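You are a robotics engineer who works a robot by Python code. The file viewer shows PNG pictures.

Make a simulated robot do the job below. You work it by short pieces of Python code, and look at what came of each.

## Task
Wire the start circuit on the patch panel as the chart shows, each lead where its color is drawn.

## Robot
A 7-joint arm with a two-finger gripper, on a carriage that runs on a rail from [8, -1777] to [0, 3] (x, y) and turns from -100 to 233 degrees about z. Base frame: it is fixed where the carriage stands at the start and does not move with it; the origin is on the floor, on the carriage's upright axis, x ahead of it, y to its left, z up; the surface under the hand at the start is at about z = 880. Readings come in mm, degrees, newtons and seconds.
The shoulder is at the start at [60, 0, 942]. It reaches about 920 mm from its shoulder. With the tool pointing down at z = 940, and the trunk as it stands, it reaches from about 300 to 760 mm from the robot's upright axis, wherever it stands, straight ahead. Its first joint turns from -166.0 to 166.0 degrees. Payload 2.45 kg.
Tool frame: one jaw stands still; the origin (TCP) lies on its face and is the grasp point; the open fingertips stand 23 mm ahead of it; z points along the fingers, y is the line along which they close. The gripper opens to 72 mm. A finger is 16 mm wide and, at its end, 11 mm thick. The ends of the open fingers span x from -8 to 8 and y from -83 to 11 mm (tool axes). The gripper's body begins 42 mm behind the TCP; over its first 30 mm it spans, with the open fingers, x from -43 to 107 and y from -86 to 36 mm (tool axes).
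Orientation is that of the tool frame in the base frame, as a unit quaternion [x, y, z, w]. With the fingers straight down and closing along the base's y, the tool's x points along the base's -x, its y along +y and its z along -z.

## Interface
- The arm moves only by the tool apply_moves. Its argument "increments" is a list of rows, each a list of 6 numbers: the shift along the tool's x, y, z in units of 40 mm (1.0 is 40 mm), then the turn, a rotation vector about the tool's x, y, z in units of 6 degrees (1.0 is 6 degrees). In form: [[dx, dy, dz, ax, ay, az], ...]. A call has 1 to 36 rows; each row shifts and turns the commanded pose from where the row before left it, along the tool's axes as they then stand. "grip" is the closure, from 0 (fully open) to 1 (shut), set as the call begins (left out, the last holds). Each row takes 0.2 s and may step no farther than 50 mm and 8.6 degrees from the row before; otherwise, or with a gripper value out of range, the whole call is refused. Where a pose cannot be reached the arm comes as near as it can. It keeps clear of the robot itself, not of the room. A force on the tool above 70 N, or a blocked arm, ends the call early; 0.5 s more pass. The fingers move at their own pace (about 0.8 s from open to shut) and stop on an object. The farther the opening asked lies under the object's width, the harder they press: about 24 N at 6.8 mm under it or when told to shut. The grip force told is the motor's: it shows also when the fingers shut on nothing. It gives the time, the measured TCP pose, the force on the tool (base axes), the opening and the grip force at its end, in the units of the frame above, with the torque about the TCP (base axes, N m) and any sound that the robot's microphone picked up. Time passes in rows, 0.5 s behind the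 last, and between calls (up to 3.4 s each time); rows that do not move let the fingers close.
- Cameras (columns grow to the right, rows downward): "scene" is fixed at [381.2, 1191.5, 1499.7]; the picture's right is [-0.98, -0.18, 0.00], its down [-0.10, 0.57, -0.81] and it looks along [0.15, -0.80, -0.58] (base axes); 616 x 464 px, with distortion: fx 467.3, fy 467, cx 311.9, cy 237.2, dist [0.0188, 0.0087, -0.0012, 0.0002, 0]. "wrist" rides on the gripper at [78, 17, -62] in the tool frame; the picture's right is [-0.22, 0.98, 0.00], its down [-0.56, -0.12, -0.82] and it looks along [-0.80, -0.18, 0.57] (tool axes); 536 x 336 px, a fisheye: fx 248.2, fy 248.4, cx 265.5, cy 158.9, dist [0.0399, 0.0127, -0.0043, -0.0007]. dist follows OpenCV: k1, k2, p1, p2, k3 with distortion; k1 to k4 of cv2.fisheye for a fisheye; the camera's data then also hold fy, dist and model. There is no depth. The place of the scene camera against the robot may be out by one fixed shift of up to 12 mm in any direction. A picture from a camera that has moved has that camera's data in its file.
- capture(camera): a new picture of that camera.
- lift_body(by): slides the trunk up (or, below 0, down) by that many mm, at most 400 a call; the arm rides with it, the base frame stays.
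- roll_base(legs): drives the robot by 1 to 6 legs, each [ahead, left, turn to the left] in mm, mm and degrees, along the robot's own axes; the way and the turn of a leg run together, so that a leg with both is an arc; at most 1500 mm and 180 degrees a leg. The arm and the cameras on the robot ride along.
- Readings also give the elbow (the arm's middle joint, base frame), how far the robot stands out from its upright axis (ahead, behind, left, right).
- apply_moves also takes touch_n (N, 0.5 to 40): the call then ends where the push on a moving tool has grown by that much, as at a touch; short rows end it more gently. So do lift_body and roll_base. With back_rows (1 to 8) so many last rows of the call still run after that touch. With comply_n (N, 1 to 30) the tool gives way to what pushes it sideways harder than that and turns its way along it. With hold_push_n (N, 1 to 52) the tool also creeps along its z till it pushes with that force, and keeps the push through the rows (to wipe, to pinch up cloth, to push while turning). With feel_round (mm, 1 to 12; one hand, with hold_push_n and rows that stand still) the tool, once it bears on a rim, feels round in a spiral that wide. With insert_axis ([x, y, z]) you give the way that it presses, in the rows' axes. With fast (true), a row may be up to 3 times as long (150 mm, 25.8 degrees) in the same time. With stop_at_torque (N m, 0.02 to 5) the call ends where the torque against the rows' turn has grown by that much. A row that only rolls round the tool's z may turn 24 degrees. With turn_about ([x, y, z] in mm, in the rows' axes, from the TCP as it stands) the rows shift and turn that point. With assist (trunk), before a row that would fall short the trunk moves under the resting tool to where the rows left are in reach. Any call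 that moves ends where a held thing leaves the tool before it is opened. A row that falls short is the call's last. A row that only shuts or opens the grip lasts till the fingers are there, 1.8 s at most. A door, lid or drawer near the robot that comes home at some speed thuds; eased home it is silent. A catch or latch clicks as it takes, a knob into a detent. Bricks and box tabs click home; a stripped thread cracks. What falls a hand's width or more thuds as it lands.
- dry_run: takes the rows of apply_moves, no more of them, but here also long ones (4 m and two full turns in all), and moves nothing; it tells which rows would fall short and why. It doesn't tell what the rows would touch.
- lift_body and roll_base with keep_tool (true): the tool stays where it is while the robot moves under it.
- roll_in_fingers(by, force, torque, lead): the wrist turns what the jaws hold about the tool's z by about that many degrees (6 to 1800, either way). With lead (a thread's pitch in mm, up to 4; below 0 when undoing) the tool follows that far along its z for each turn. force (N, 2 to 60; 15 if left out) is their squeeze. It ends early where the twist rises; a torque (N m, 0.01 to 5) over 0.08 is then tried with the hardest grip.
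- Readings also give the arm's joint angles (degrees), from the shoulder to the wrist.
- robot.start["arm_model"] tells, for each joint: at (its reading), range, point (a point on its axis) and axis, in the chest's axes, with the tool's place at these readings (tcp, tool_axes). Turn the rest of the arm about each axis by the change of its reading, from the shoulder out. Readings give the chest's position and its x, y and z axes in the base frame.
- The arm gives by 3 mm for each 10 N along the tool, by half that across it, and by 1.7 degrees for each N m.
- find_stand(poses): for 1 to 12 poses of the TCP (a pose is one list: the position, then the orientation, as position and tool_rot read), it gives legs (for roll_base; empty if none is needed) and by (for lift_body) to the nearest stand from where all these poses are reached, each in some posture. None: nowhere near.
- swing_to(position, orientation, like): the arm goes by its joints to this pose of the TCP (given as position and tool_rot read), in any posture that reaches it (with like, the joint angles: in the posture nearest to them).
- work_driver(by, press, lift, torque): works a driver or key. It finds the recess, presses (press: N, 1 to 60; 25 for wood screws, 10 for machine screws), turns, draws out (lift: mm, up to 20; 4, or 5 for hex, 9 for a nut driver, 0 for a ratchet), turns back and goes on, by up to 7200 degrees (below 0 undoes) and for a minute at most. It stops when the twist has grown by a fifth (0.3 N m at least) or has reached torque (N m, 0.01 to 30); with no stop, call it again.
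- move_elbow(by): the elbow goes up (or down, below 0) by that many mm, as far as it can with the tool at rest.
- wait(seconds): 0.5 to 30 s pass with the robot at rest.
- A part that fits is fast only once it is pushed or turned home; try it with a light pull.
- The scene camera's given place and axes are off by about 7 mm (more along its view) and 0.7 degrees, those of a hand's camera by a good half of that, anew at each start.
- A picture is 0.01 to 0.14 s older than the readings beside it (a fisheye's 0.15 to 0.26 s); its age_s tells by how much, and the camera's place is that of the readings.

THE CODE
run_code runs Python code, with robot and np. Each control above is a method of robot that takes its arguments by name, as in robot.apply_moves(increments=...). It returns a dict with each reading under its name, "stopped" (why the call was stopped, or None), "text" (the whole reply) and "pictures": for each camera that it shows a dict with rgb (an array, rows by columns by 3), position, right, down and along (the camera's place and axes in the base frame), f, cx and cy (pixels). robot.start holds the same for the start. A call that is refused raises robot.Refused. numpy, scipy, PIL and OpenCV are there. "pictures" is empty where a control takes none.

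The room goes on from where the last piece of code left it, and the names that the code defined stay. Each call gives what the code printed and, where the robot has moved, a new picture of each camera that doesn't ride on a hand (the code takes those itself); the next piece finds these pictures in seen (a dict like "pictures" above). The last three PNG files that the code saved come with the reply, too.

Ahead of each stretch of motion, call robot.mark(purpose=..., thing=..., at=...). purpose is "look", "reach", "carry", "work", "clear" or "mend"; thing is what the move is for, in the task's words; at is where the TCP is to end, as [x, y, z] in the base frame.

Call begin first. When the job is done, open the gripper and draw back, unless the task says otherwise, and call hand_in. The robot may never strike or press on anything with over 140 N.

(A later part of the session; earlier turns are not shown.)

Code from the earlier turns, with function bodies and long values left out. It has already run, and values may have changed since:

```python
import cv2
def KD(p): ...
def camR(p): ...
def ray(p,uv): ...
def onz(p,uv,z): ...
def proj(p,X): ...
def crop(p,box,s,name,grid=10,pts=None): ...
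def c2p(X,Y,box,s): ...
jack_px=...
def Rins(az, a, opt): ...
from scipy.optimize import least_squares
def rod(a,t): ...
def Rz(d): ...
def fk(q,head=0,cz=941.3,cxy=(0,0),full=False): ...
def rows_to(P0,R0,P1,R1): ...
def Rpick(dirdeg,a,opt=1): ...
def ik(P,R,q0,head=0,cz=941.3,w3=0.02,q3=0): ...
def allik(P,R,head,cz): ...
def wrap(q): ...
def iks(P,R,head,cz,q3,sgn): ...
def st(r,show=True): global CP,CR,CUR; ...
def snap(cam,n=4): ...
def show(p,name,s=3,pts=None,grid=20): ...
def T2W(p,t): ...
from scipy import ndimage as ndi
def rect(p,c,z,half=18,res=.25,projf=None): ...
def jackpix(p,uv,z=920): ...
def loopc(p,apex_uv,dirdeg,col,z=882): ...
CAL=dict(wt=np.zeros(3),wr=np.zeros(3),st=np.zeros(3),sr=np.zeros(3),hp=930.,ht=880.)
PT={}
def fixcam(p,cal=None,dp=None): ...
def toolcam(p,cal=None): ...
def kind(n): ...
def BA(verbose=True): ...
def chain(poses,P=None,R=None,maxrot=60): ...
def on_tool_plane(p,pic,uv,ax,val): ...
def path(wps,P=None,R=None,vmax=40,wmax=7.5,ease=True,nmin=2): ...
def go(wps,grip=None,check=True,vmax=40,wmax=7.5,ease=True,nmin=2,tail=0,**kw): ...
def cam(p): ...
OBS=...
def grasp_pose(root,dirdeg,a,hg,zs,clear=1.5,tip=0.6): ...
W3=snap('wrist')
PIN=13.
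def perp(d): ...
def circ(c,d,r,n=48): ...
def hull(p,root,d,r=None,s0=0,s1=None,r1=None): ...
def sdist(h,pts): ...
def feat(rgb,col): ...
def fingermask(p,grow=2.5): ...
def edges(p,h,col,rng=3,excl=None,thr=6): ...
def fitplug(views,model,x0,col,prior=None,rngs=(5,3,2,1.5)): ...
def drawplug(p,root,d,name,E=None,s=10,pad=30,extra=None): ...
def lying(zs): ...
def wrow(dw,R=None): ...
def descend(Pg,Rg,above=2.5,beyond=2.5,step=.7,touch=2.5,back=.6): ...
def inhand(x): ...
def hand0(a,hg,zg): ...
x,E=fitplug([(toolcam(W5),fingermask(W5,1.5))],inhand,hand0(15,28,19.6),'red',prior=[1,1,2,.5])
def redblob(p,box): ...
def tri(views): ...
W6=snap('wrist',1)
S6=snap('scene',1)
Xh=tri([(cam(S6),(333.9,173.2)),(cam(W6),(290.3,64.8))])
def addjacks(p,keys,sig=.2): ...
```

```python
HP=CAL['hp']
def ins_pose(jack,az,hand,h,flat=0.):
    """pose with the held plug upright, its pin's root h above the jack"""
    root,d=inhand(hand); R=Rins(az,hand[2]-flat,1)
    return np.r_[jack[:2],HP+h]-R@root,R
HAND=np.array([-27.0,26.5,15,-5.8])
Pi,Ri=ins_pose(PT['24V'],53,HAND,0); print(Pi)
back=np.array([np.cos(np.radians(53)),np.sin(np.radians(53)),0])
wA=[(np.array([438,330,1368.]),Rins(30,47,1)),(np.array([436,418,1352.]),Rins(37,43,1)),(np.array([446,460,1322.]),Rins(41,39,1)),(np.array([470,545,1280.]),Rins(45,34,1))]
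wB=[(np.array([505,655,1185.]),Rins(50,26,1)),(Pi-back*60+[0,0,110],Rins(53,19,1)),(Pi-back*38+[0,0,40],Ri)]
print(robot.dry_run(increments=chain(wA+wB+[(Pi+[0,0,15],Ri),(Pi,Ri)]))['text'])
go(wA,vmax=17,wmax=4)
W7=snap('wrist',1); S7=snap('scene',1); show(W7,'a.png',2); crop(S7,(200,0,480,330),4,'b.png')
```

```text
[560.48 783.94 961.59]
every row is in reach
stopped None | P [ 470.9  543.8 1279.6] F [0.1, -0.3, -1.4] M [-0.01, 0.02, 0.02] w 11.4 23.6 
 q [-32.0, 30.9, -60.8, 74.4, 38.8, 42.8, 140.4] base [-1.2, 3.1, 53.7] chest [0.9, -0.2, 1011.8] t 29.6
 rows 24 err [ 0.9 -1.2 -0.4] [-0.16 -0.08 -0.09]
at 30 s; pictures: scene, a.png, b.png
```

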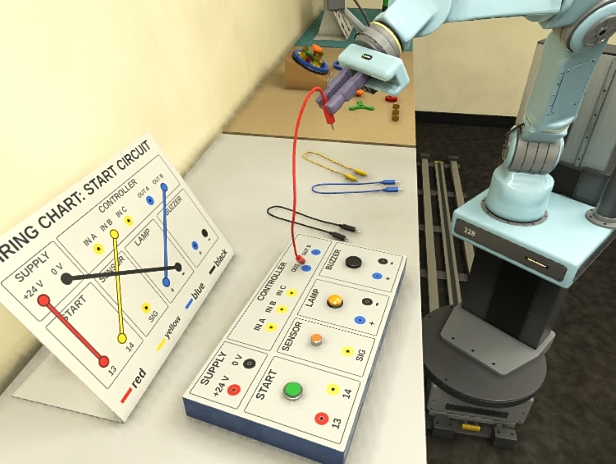

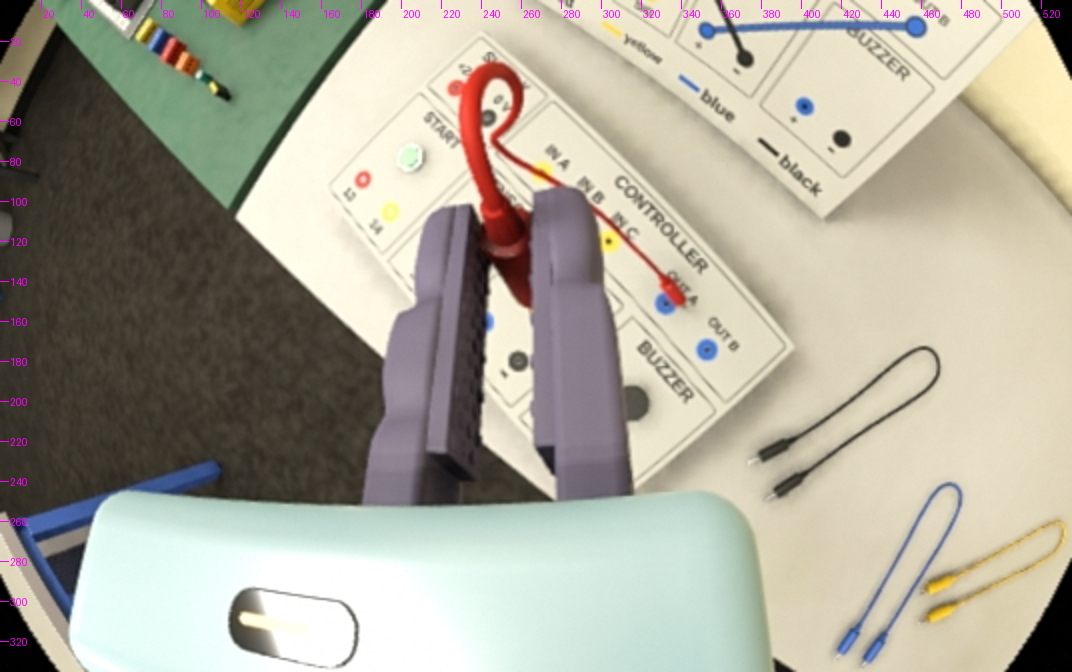

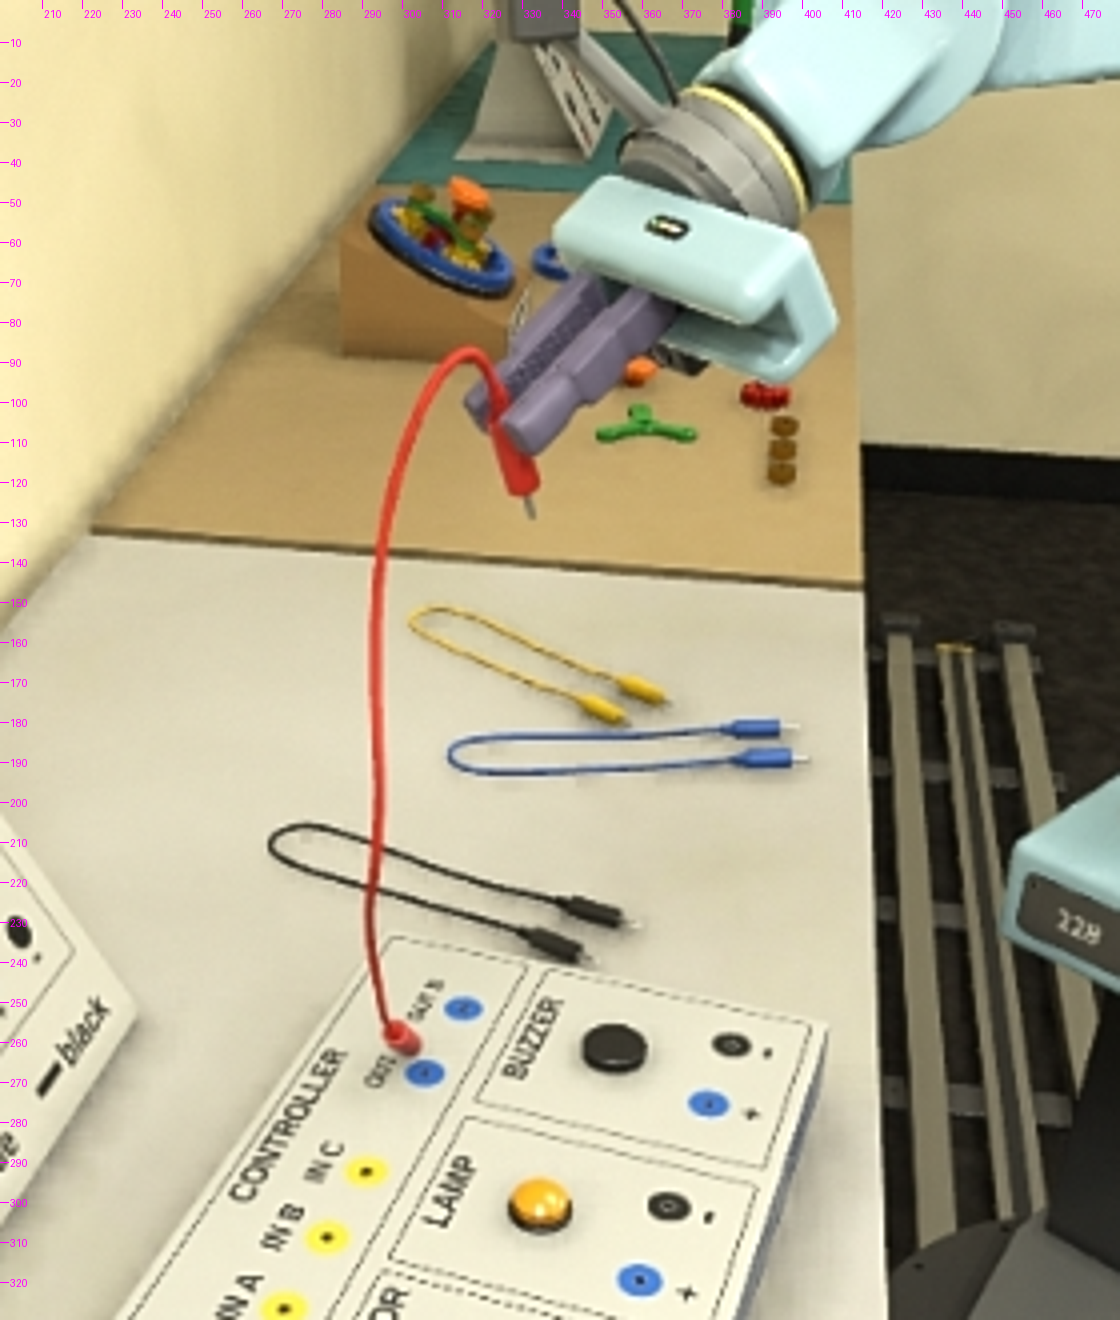

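```python
W7=snap('wrist',2); S7=snap('scene',2)
crop(S7,(280,240,325,280),20,'a.png'); crop(W7,(315,125,360,165),20,'b.png')
print(tri([(cam(S7),redblob(S7,(285,245,320,275))[0]),(cam(W7),redblob(W7,(320,130,355,160))[0])]))
def reach_margin(P,R,cz):
    w=P-181.6*R[:,2]; s=np.array([60*np.cos(np.radians(53.7)),60*np.sin(np.radians(53.7)),cz]); return 734-np.linalg.norm(w-s)
for root in ((527,508),(500,490),(473,463)):
    for a in (15,22):
        P,R,_=grasp_pose(root,255,a,24,HP); print(root,a,reach_margin(P,R,1011).round(1),reach_margin(P,R,1100).round(1))
```

```text
[526.85 511.17 950.08]
(527, 508) 15 -17.5 -8.8
(527, 508) 22 -36.9 -29.2
(500, 490) 15 13.8 22.9
(500, 490) 22 -5.7 2.4
(473, 463) 15 51.4 61.0
(473, 463) 22 32.0 40.5
at 30 s; pictures: a.png, b.png
```

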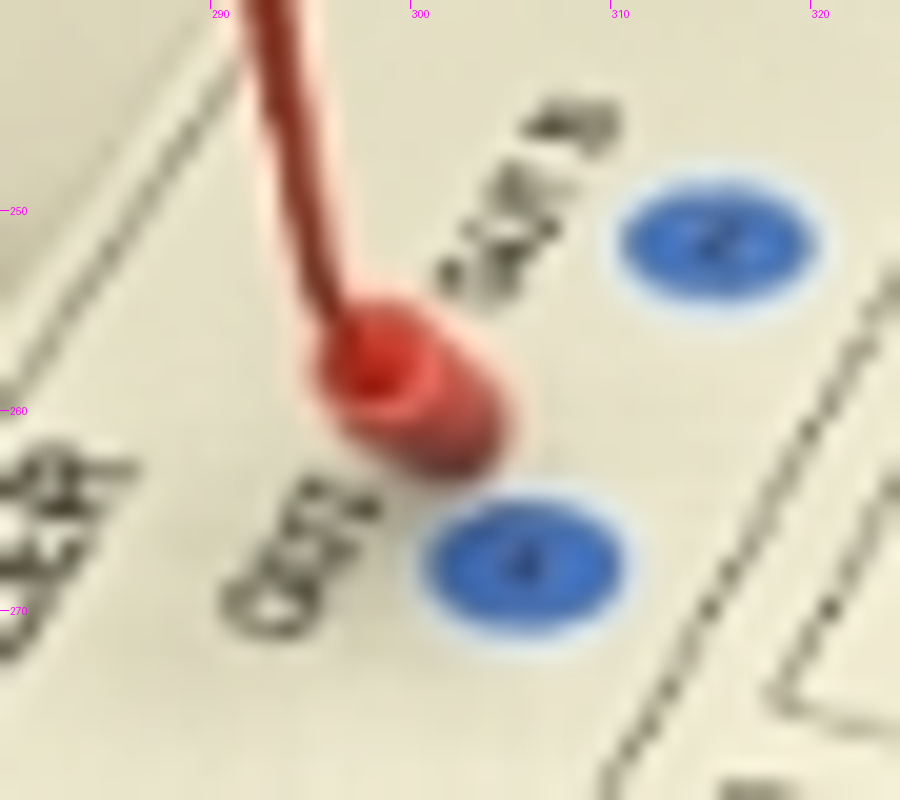

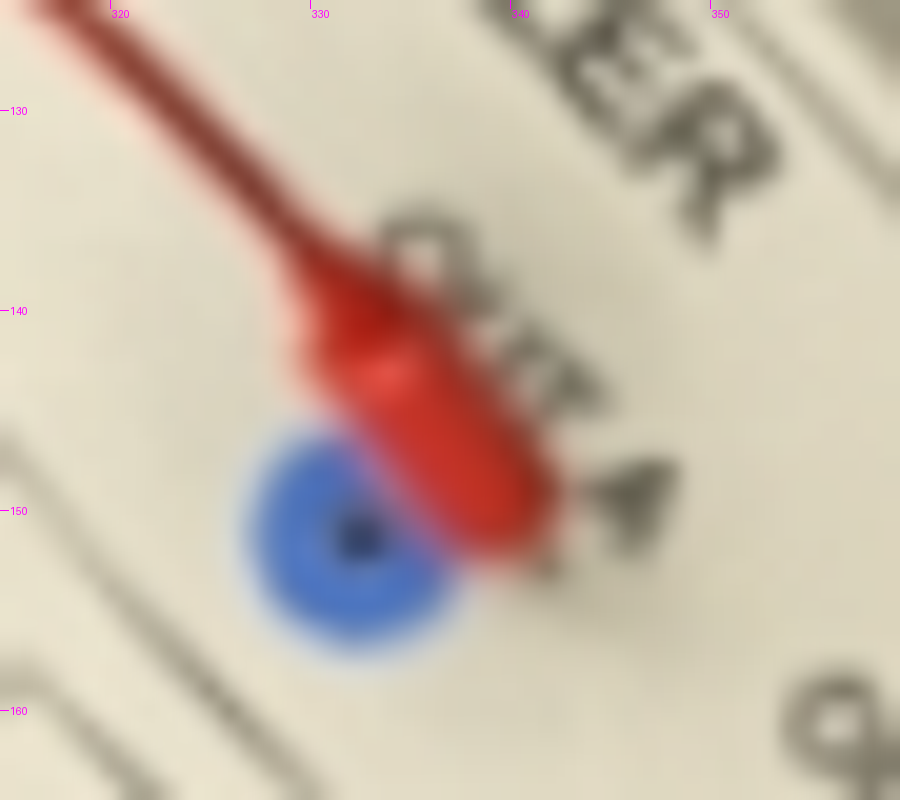

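```python
robot.mark(purpose='mend',thing='red lead',at=[425,410,1338])
Rk=Rins(45,34,1)
go([(np.array([470,490,1315.]),Rk),(np.array([452,440,1342.]),Rk),(np.array([425,410,1338.]),Rk)],vmax=12,wmax=4)
for i in range(3): W8=snap('wrist',1); S8=snap('scene',1)
show(W8,'a.png',2); crop(S8,(200,0,480,330),4,'b.png')
print(redblob(S8,(280,200,380,280)),redblob(W8,(260,100,420,240)))
```

```text
stopped None | P [ 426.7  410.4 1337.1] F [-0.1, -1.3, 0.0] M [-0.03, 0.0, -0.01] w 11.4 24.3 
 q [-55.5, 8.2, -75.9, 90.1, 15.8, 39.3, 147.8] base [-1.2, 3.1, 53.7] chest [1.0, -0.5, 1012.2] t 33.2
 rows 16 err [ 1.7  0.4 -0.9] [-0.06 -0.04 -0.04]
[array([322.62, 239.43])] [array([262.04, 129.37])]
at 35 s; pictures: scene, a.png, b.png
```

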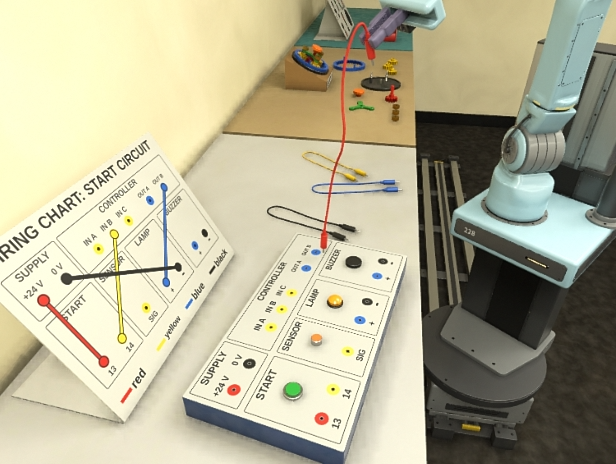

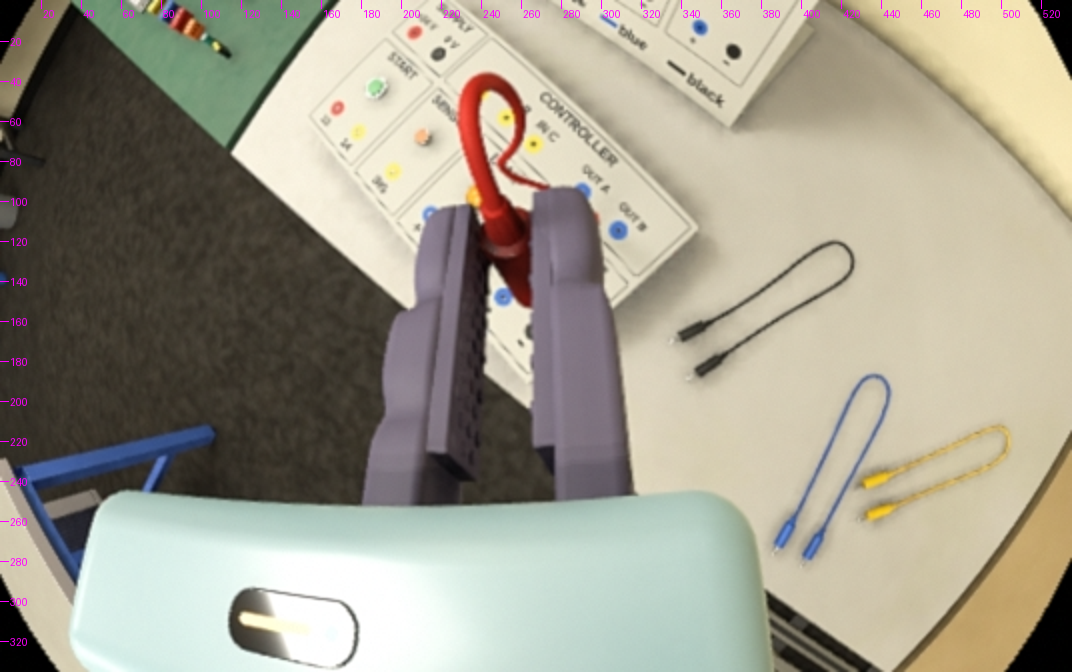

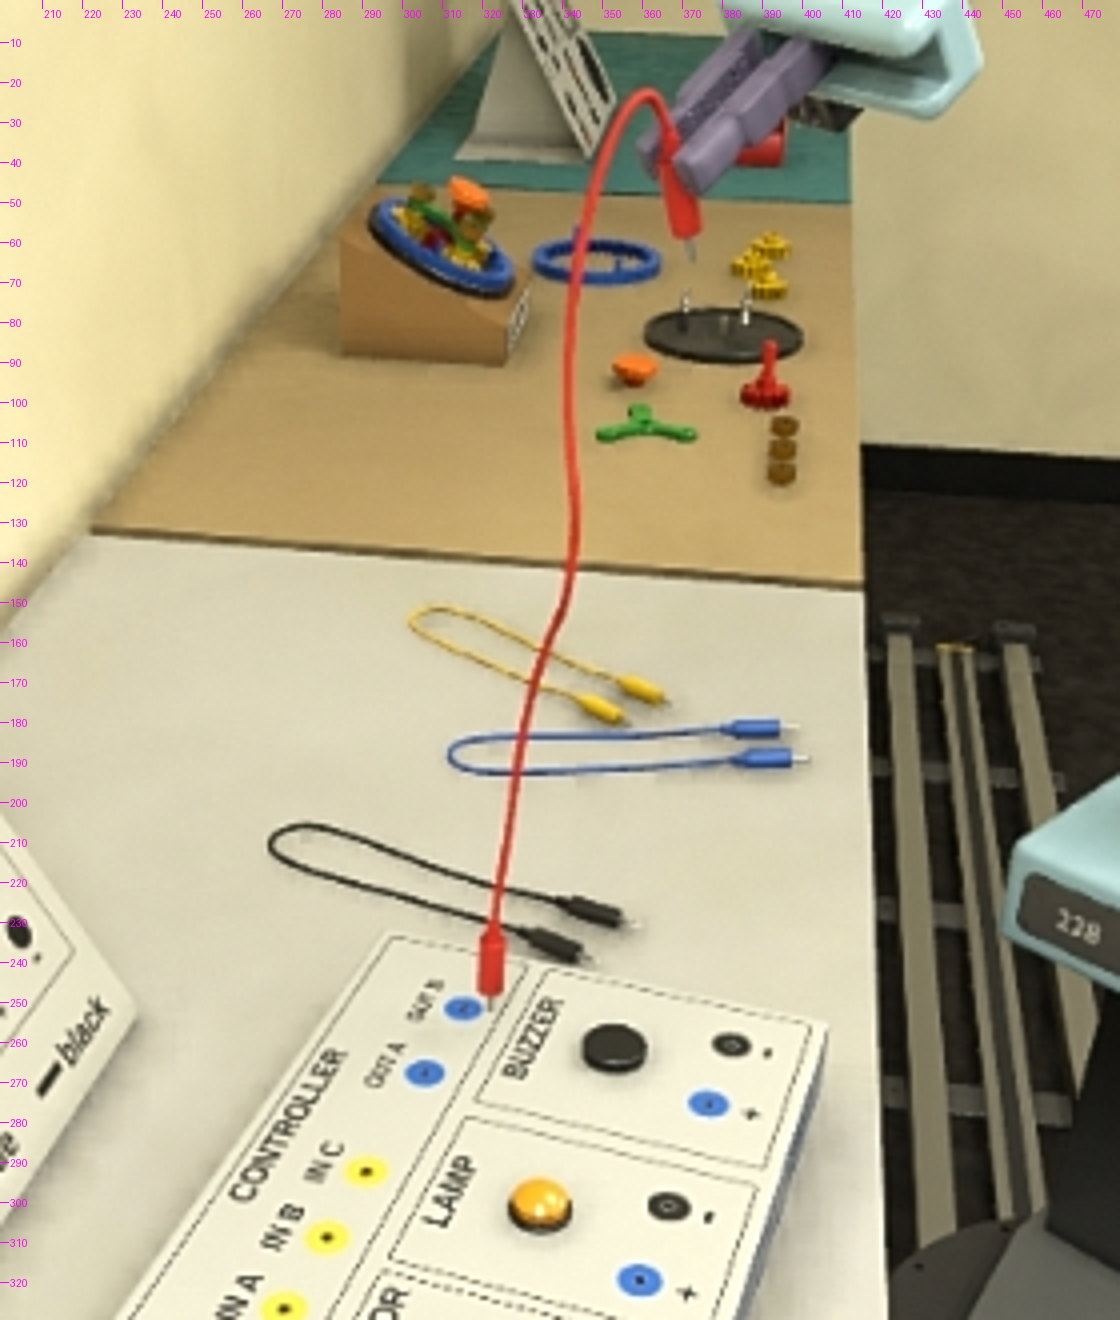

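```python
W8=snap('wrist',2); S8=snap('scene',2); b=redblob(S8,(280,200,380,280)); print(b)
crop(W8,(255,80,325,135),14,'a.png',pts=proj(cam(W8),[onz(cam(S8),b[0],z) for z in (955,965,975,985,995)]))
for z in (955,965,975,985,995): print(onz(cam(S8),b[0],z))
```

```text
[array([329.64, 236.78])]
[480.21 436.01 955.  ]
[478.48 450.13 965.  ]
[476.74 464.24 975.  ]
[475.01 478.36 985.  ]
[473.28 492.48 995.  ]
at 37 s; pictures: a.png
```

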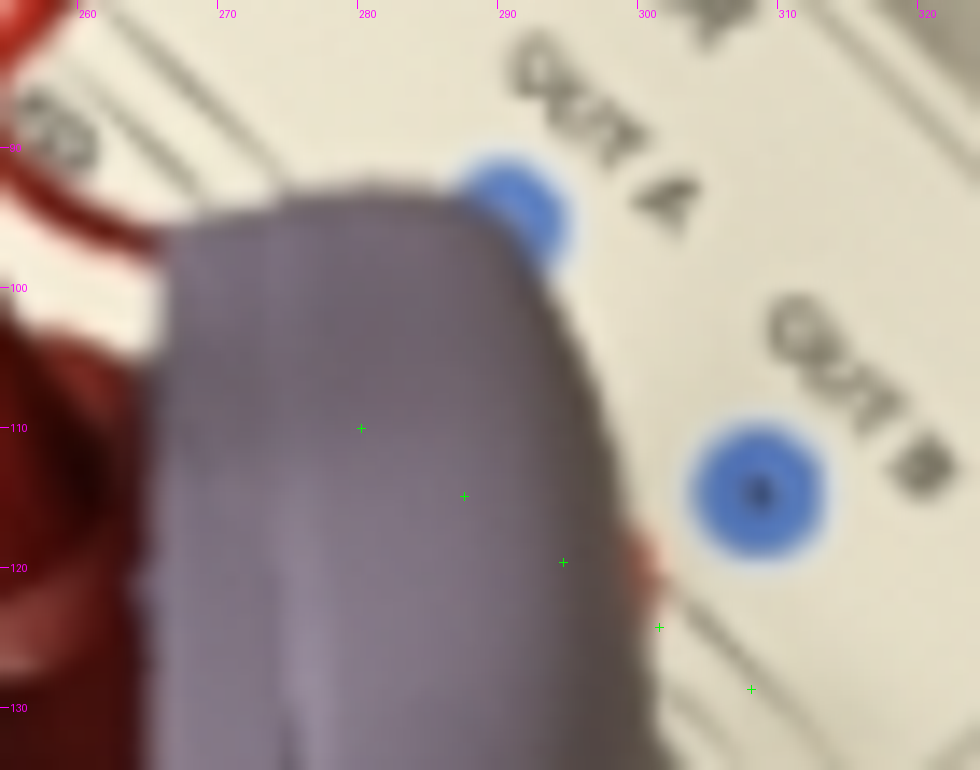

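```python
robot.mark(purpose='carry',thing='red lead',at=[560,784,975])
wC=[(np.array([418,402,1316.]),Rk),(np.array([420,435,1292.]),Rins(44,34,1)),(np.array([437,525,1248.]),Rins(42,31,1)@Rz(6)),(np.array([468,650,1150.]),Rins(43,24,1)@Rz(12)),(np.array([508,728,1065.]),Rins(49,18,1)@Rz(7))]
go(wC,vmax=20,wmax=4)
for i in range(2): W9=snap('wrist',2); S9=snap('scene',2)
show(W9,'a.png',3); crop(S9,(170,150,480,440),4,'b.png')
```

```text
stopped None | P [ 505.5  730.6 1066.8] F [-0.4, -0.8, -1.2] M [-0.02, -0.01, -0.03] w 11.4 24.3 
 q [-3.5, 53.0, 0.1, 62.2, 50.5, -11.8, 145.6] base [-1.2, 3.1, 53.7] chest [0.9, -0.2, 1012.0] t 42.0
 rows 24 err [-2.5  2.6  1.8] [0.17 0.49 0.14]
at 42 s; pictures: scene, a.png, b.png
```

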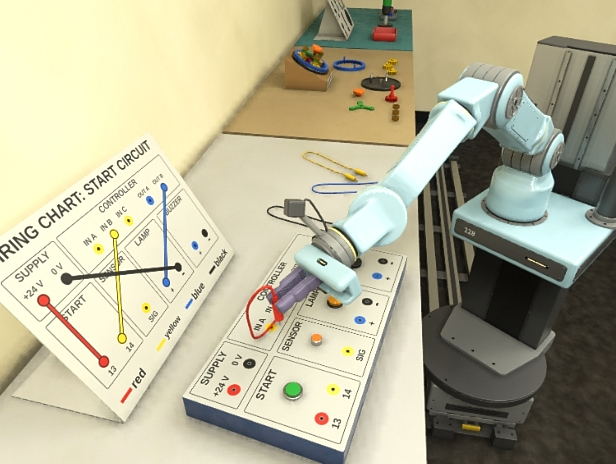

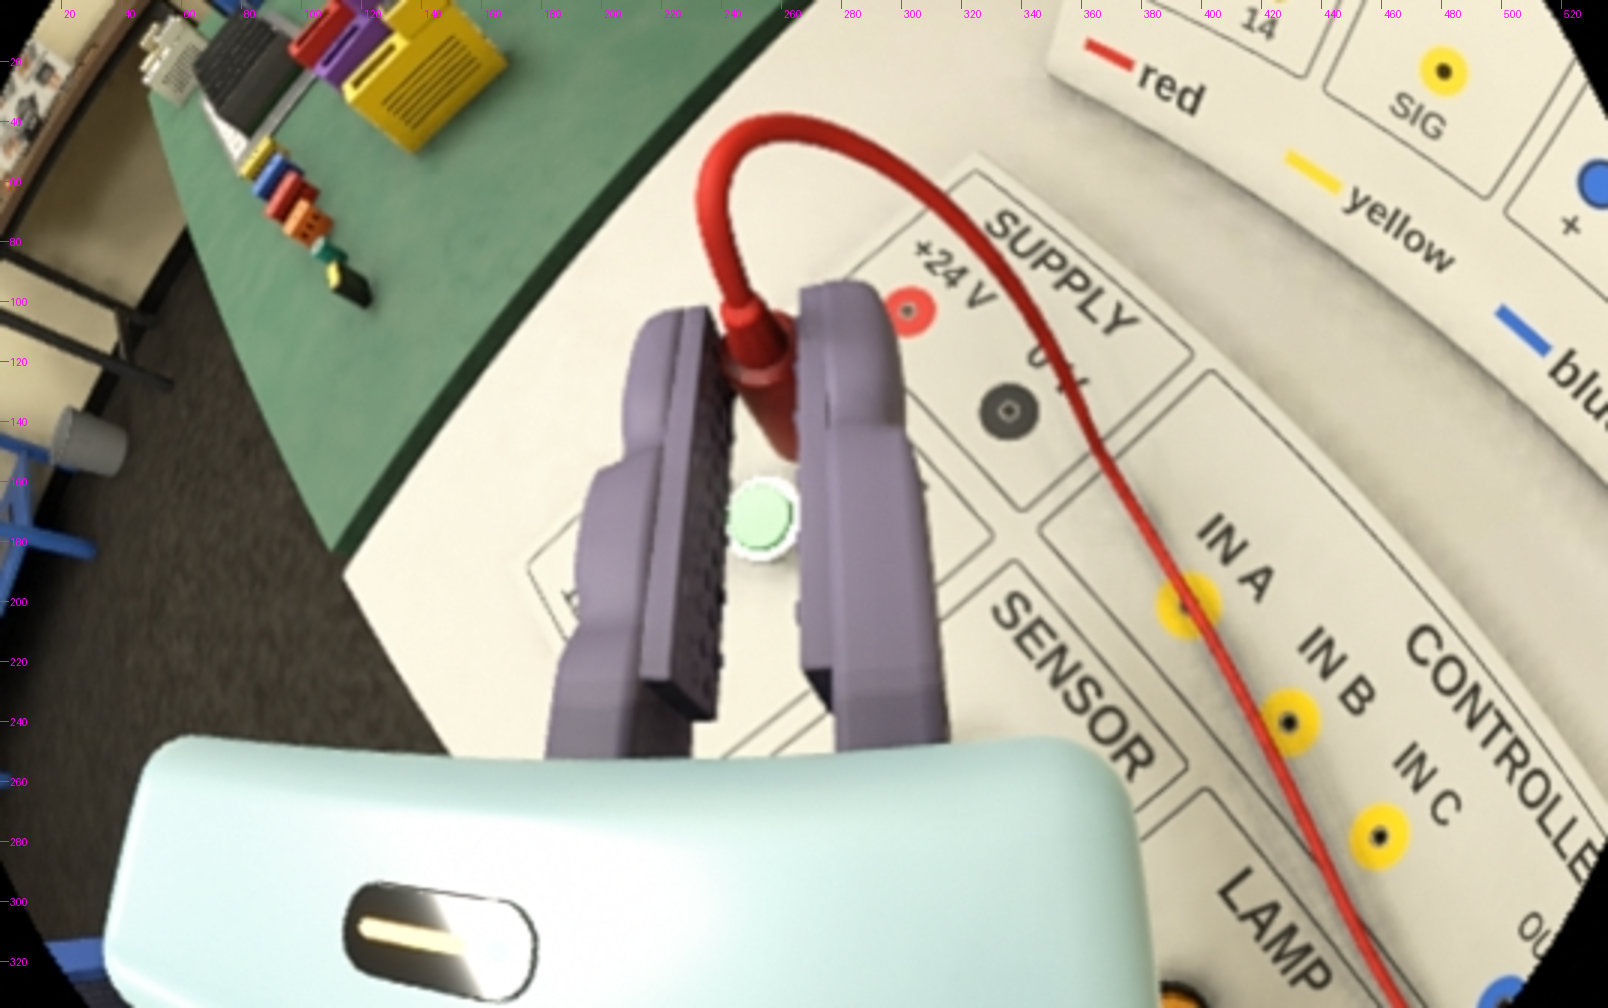

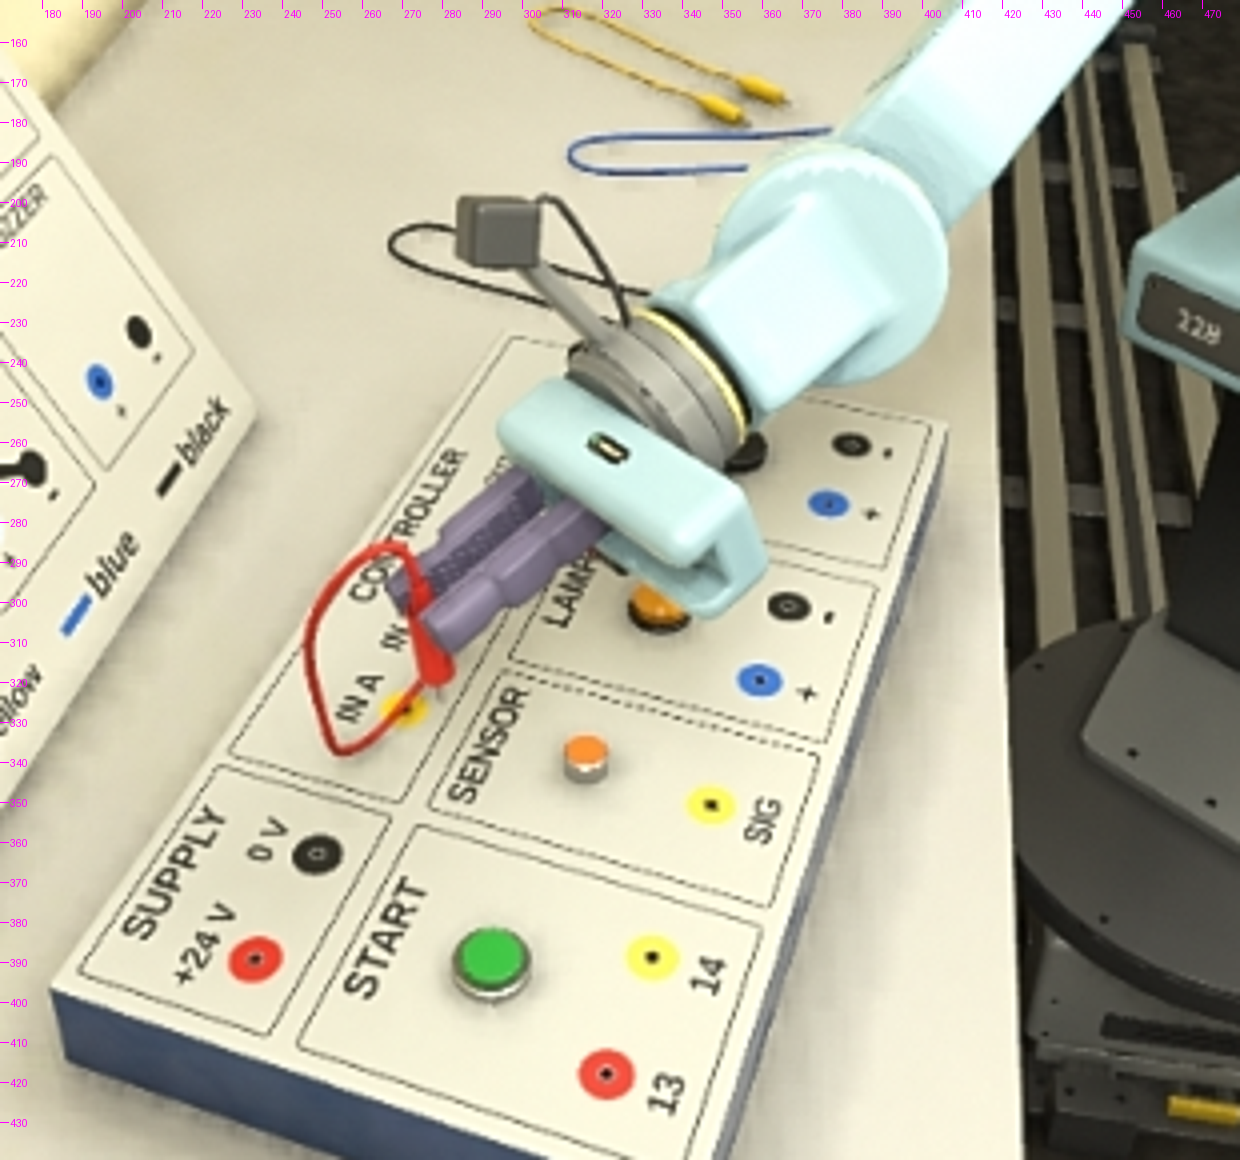

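```python
def ringfit(p,k,col,excl=None,c=None,r0=9.6,z=None):
    c=c or cam(p); z=z or CAL['hp']; x=PT[k][:2].copy(); up=np.array([0,0,1.])
    hh=lambda x,r:cv2.convexHull(proj(c,circ(np.r_[x,z],up,r)).astype(np.float32)).reshape(-1,2)
    r=r0
    for rng in (3,2,1.5):
        e=edges(c,hh(x,r),col,rng,excl)
        s=least_squares(lambda y:np.r_[sdist(hh(x+y[:2]-1,r+y[2]-1),e)/.3,(r+y[2]-1-r0)/.3],np.ones(3),loss='cauchy',diff_step=.03); x=x+s.x[:2]-1; r+=s.x[2]-1
    return np.r_[x,z],r,len(e)
JC={'24V':'red','13':'red','0V':'blk','L-':'blk','B-':'blk','INA':'yel','INB':'yel','INC':'yel','14':'yel','SIG':'yel','L+':'blu','B+':'blu','OUTA':'blu','OUTB':'blu'}
def addrings(p,keys,add=True):
    c=cam(p); ex=fingermask(p) if p['cam']=='wrist' else None
    for k in keys:
        X,r,n=ringfit(p,k,JC[k],ex,c); print(k,(X-PT[k])[:2],'r',round(r,2),n)
        if add: OBS.append((p,k,proj(c,X)[0],.25))
addrings(W9,['24V','0V','INB','INC'])
addrings(W7,['13','14','INC','OUTB','L-'])
addrings(W8,['24V','0V','13','14','SIG','INC','OUTB'])
BA(); HP=CAL['hp']
for k in ('24V','13','0V'): print(k,PT[k],np.hypot(*PT[k][:2]).round(1))
def scene_in_tool(S,Wp=None):
    c=cam(S); q=dict(c); P,R=S['P'],S['R']
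    if Wp is not None:
        w=cam(Wp); t=toolcam(Wp); R=camR(w)@camR(t).T; P=w['position']-R@t['position']
    q['position']=R.T@(c['position']-P); q['right'],q['down'],q['along']=(R.T@camR(c)).T; return q,P,R
St,Pt,Rt=scene_in_tool(S9,W9); print('true-read',Pt-CP)
x,E=fitplug([(toolcam(W9),fingermask(W9,1.5))],inhand,HAND,'red',prior=[.7,.7,2,.3])
a=drawplug(toolcam(W9),*inhand(x),'a.png',E[0]); b=drawplug(St,*inhand(x),'b.png',pad=15)
```

```text
24V [ 1.5  -1.92] r 8.98 32
0V [ 1.51 -1.95] r 9.23 60
INB [ 1.47 -2.41] r 9.33 61
INC [ 1.54 -2.77] r 9.29 64
13 [ 0.96 -2.55] r 8.76 25
14 [ 1.01 -2.77] r 9.41 28
INC [ 0.11 -2.4 ] r 9.24 20
OUTB [ 0.63 -3.03] r 8.54 30
L- [ 1.11 -2.97] r 8.91 19
24V [ 1.03 -1.77] r 8.11 19
0V [ 0.93 -1.61] r 8.69 21
13 [ 1.43 -1.35] r 8.81 20
14 [ 1.07 -1.48] r 9.5 23
SIG [ 1.39 -1.13] r 9.54 25
INC [ 0.78 -1.12] r 9.56 21
OUTB [ 0.91 -1.45] r 8.48 26
cost 47.3 n 179 {'wt': array([-4.95, -1.75,  5.81]), 'wr': array([-0.03,  0.24,  0.06]), 'st': array([ 7.2 ,  7.57, -3.29]), 'sr': array([-0.33,  0.31, -0.56]), 'hp': np.float64(929.11), 'ht': np.float64(879.9)}
sd [0.32 0.33 0.34 0.06 0.07 0.08 1.46 1.57 1.51 0.08 0.09 0.07 0.59 0.44]
[('P_c1', 'scene', [-0.5, -1.5]), ('t_c1', 'scene', [0.5, 1.5]), ('[8, 0.5, 23]', 'wrist', [-1.2, -0.5]), ('[-8, -72.3, 23]', 'wrist', [1.1, 0.6]), ('[-8, -32.4, 23]', 'wrist', [1.1, 0.8])]
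dp [[1.84, -0.9, 0.21, 0.02, -0.08, -0.6], [-0.15, 0.2, 0.06, 0.05, 0.02, 0.04], [0.29, 0.18, -0.05, 0.02, -0.05, 0.07], [-0.2, -0.32, 0.1, 0.01, 0.02, 0.06], [0.42, -0.07, 0.08, 0.02, -0.02, 0.03], [-0.18, 0.18, -0.28, 0.04, 0.02, -0.05], [0.07, 0.42, -0.06, 0.07, -0.01, 0.01], [-0.08, -0.05, -0.02, -0.01, 0.01, 0.02]]
24V [567.98 800.59 929.11] 981.6
13 [436.74 824.33 929.11] 932.9
0V [559.14 751.28 929.11] 936.5
true-read [-0.2  -0.47  0.06]
fit [-27.44  26.39  15.11  -5.81] r 5.99 sd [0.52 0.47 0.6  0.18 0.08] n [37] rms px 0.21
at 42 s; pictures: a.png, b.png
```

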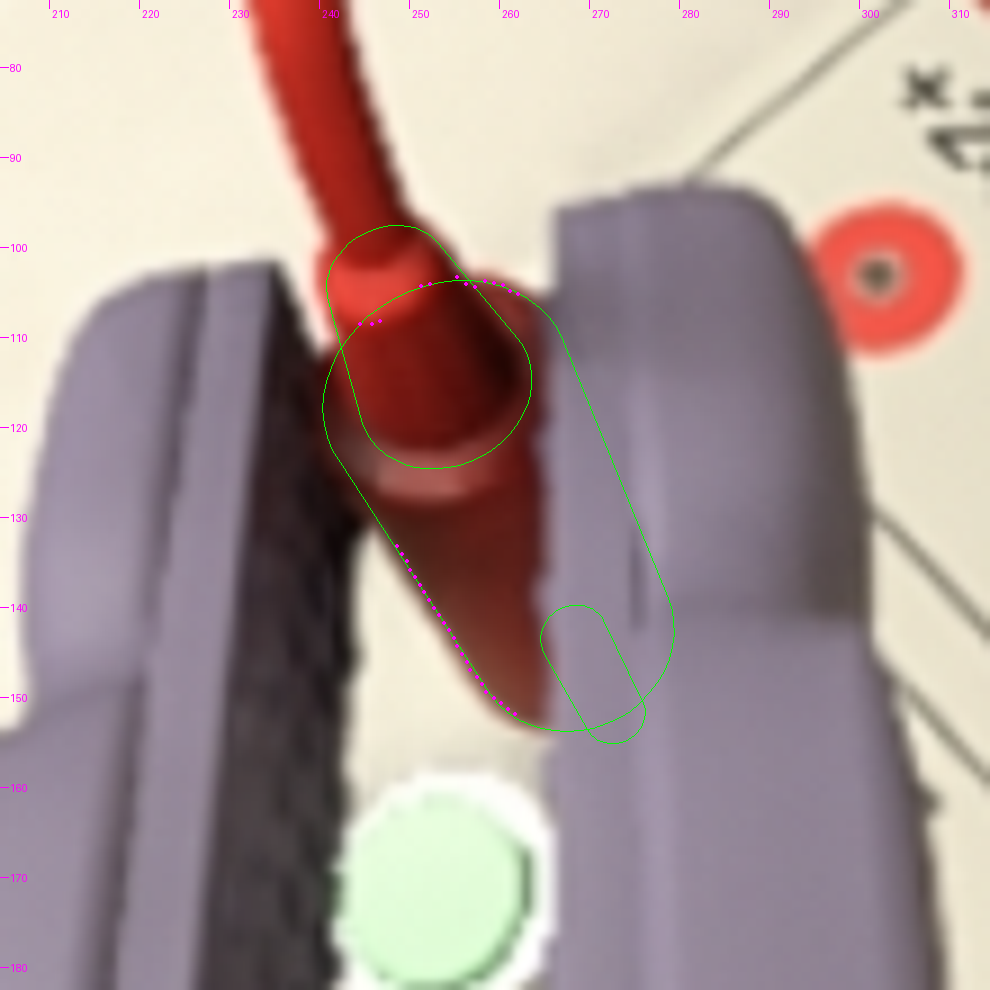

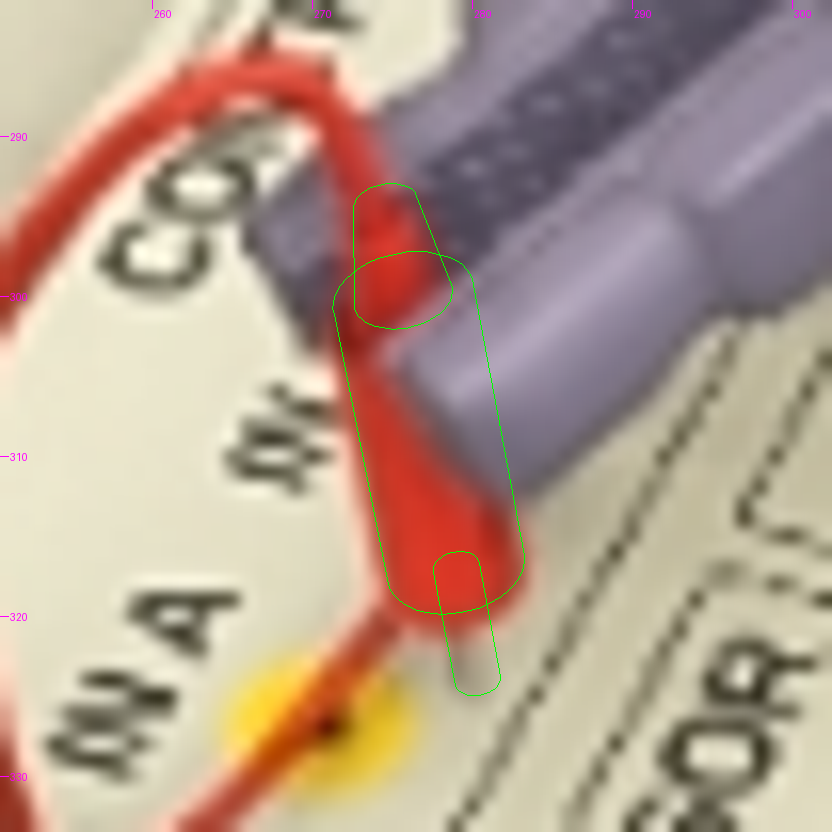

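```python
HAND=np.array([-27.4,26.4,15.1,-5.8])
Pi,Ri=ins_pose(PT['24V'],53,HAND,0); print(Pi,reach_margin(Pi,Ri,1011),reach_margin(Pi+[0,0,19],Ri,1011))
go([(Pi-back*22+[0,0,52],Rins(52,16,1)@Rz(2)),(Pi+[0,0,19],Ri)],vmax=12,wmax=3,tail=1)
for i in range(2): W10=snap('wrist',3); S10=snap('scene',3)
show(W10,'a.png',3); crop(S10,(190,270,400,430),6,'b.png')
```

```text
[561.57 782.45 962.44] 6.149363310811395 5.93417670496035
stopped None | P [561.8 781.  982.2] F [0.1, 0.4, -0.7] M [0.0, 0.0, -0.03] w 11.4 24.1 
 q [-2.6, 76.3, -6.7, 28.2, 46.5, 0.3, 139.7] base [-1.2, 3.1, 53.7] chest [0.9, -0.2, 1011.9] t 44.8
 rows 12 err [ 0.23 -1.45  0.76] [ 0.23 -0.44  0.16]
at 45 s; pictures: scene, a.png, b.png
```

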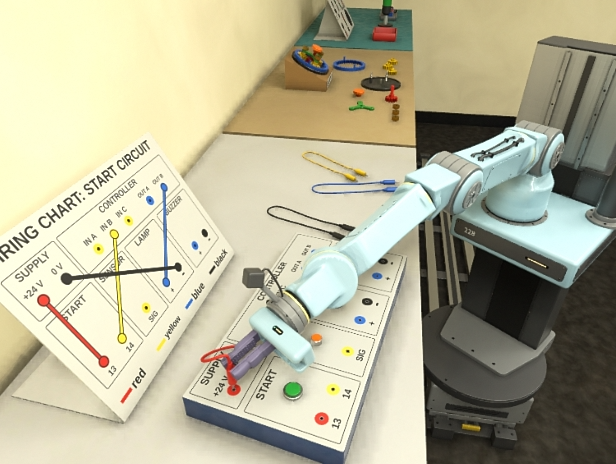

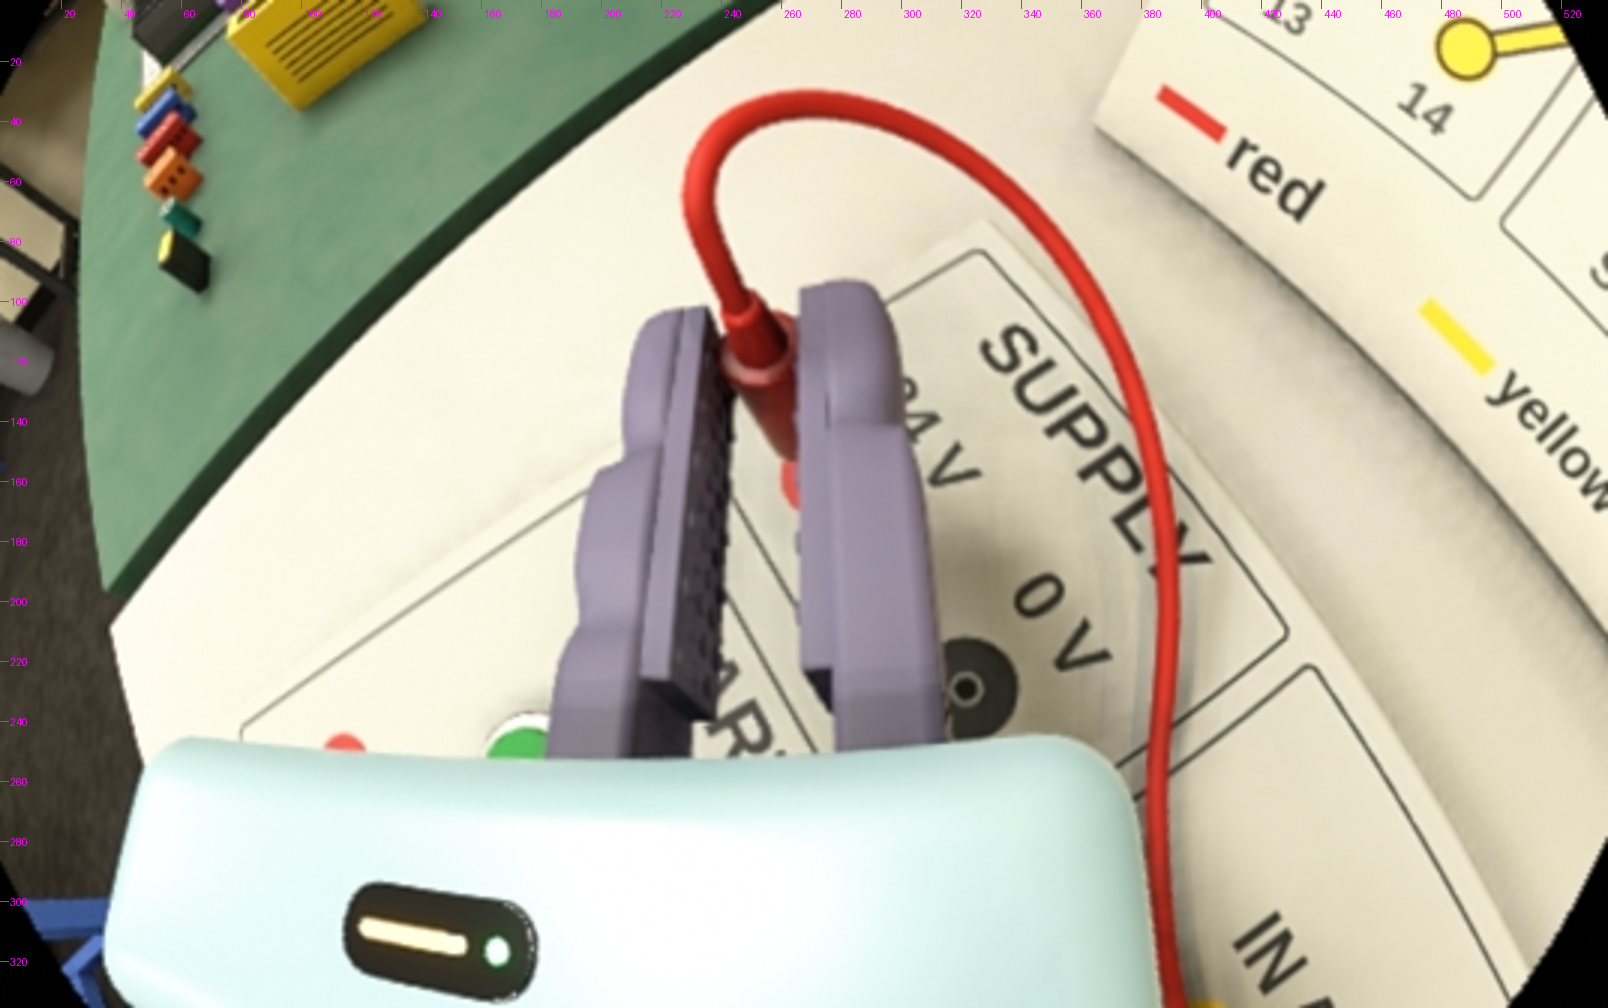

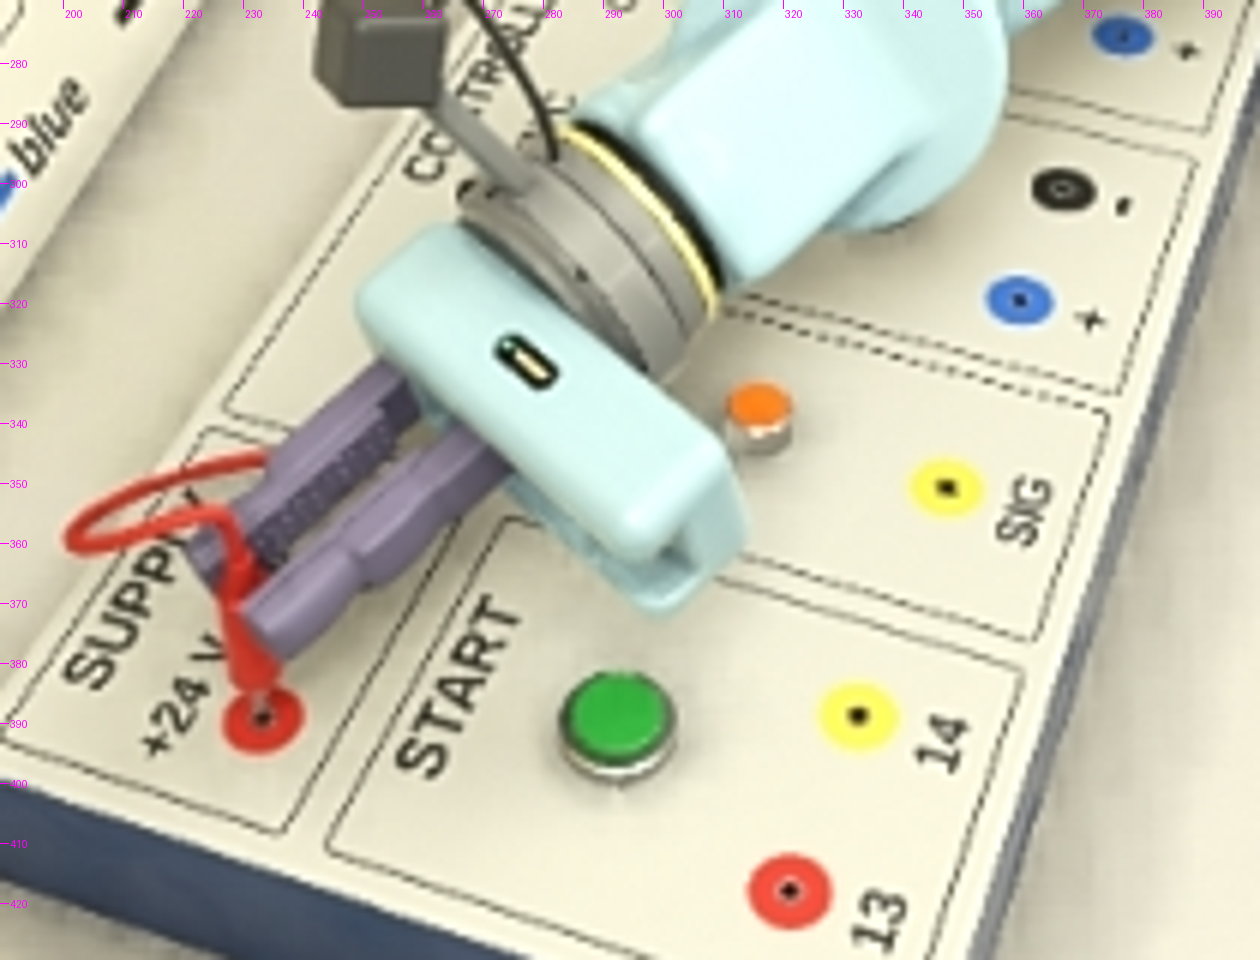

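```python
addrings(W10,['0V'])
X,r,n=ringfit(W10,'24V','red',fingermask(W10,1.5),r0=9.3); print(X-PT['24V'],r,n)
BA(False); HP=CAL['hp']; print(CAL,PT['24V'],W10['dp'])
def offset(S,Wp,k,col,hand,pad=12):
    St,Pt,Rt=scene_in_tool(S,Wp)
    x,E=fitplug([(toolcam(Wp),fingermask(Wp,1.5))],inhand,hand,col,prior=[.7,.7,2,.3])
    root,d=inhand(x); rw=Pt+Rt@root; dw=Rt@d; tip=rw+PIN*dw
    print('true-read',Pt-Wp['P'],'tip-jack',tip-PT[k],'axis',dw)
    a=drawplug(cam(Wp),rw,dw,'a.png',E[0],extra=[circ(PT[k],np.array([0,0,1.]),9.5),circ(PT[k],np.array([0,0,1.]),2)])
    b=drawplug(cam(S),rw,dw,'b.png',pad=pad,extra=[circ(PT[k],np.array([0,0,1.]),9.5),circ(PT[k],np.array([0,0,1.]),2)])
    return x,tip,dw
x,tip,dw=offset(S10,W10,'24V','red',HAND)
crop(S10,(218,368,248,400),30,'c.png')
```

```text
0V [-0.34 -2.57] r 9.33 66
[-0.23 -2.24  0.  ] 9.359805040925503 17
{'wt': array([-5.03, -1.94,  6.  ]), 'wr': array([-0.05,  0.21,  0.03]), 'st': array([ 7.14,  5.45, -3.79]), 'sr': array([-0.31,  0.3 , -0.55]), 'hp': np.float64(929.5033398950435), 'ht': np.float64(880.0384694365999)} [567.7 799.4 929.5] [ 0.09  1.15  0.04  0.06 -0.01  0.  ]
fit [-27.55  26.34  15.11  -5.7 ] r 6.09 sd [0.49 0.45 0.62 0.17 0.1 ] n [40] rms px 0.31
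true-read [-0.4   0.86  0.33] tip-jack [0.45 0.73 6.72] axis [ 0.01  0.01 -1.  ]
at 45 s; pictures: a.png, b.png, c.png
```

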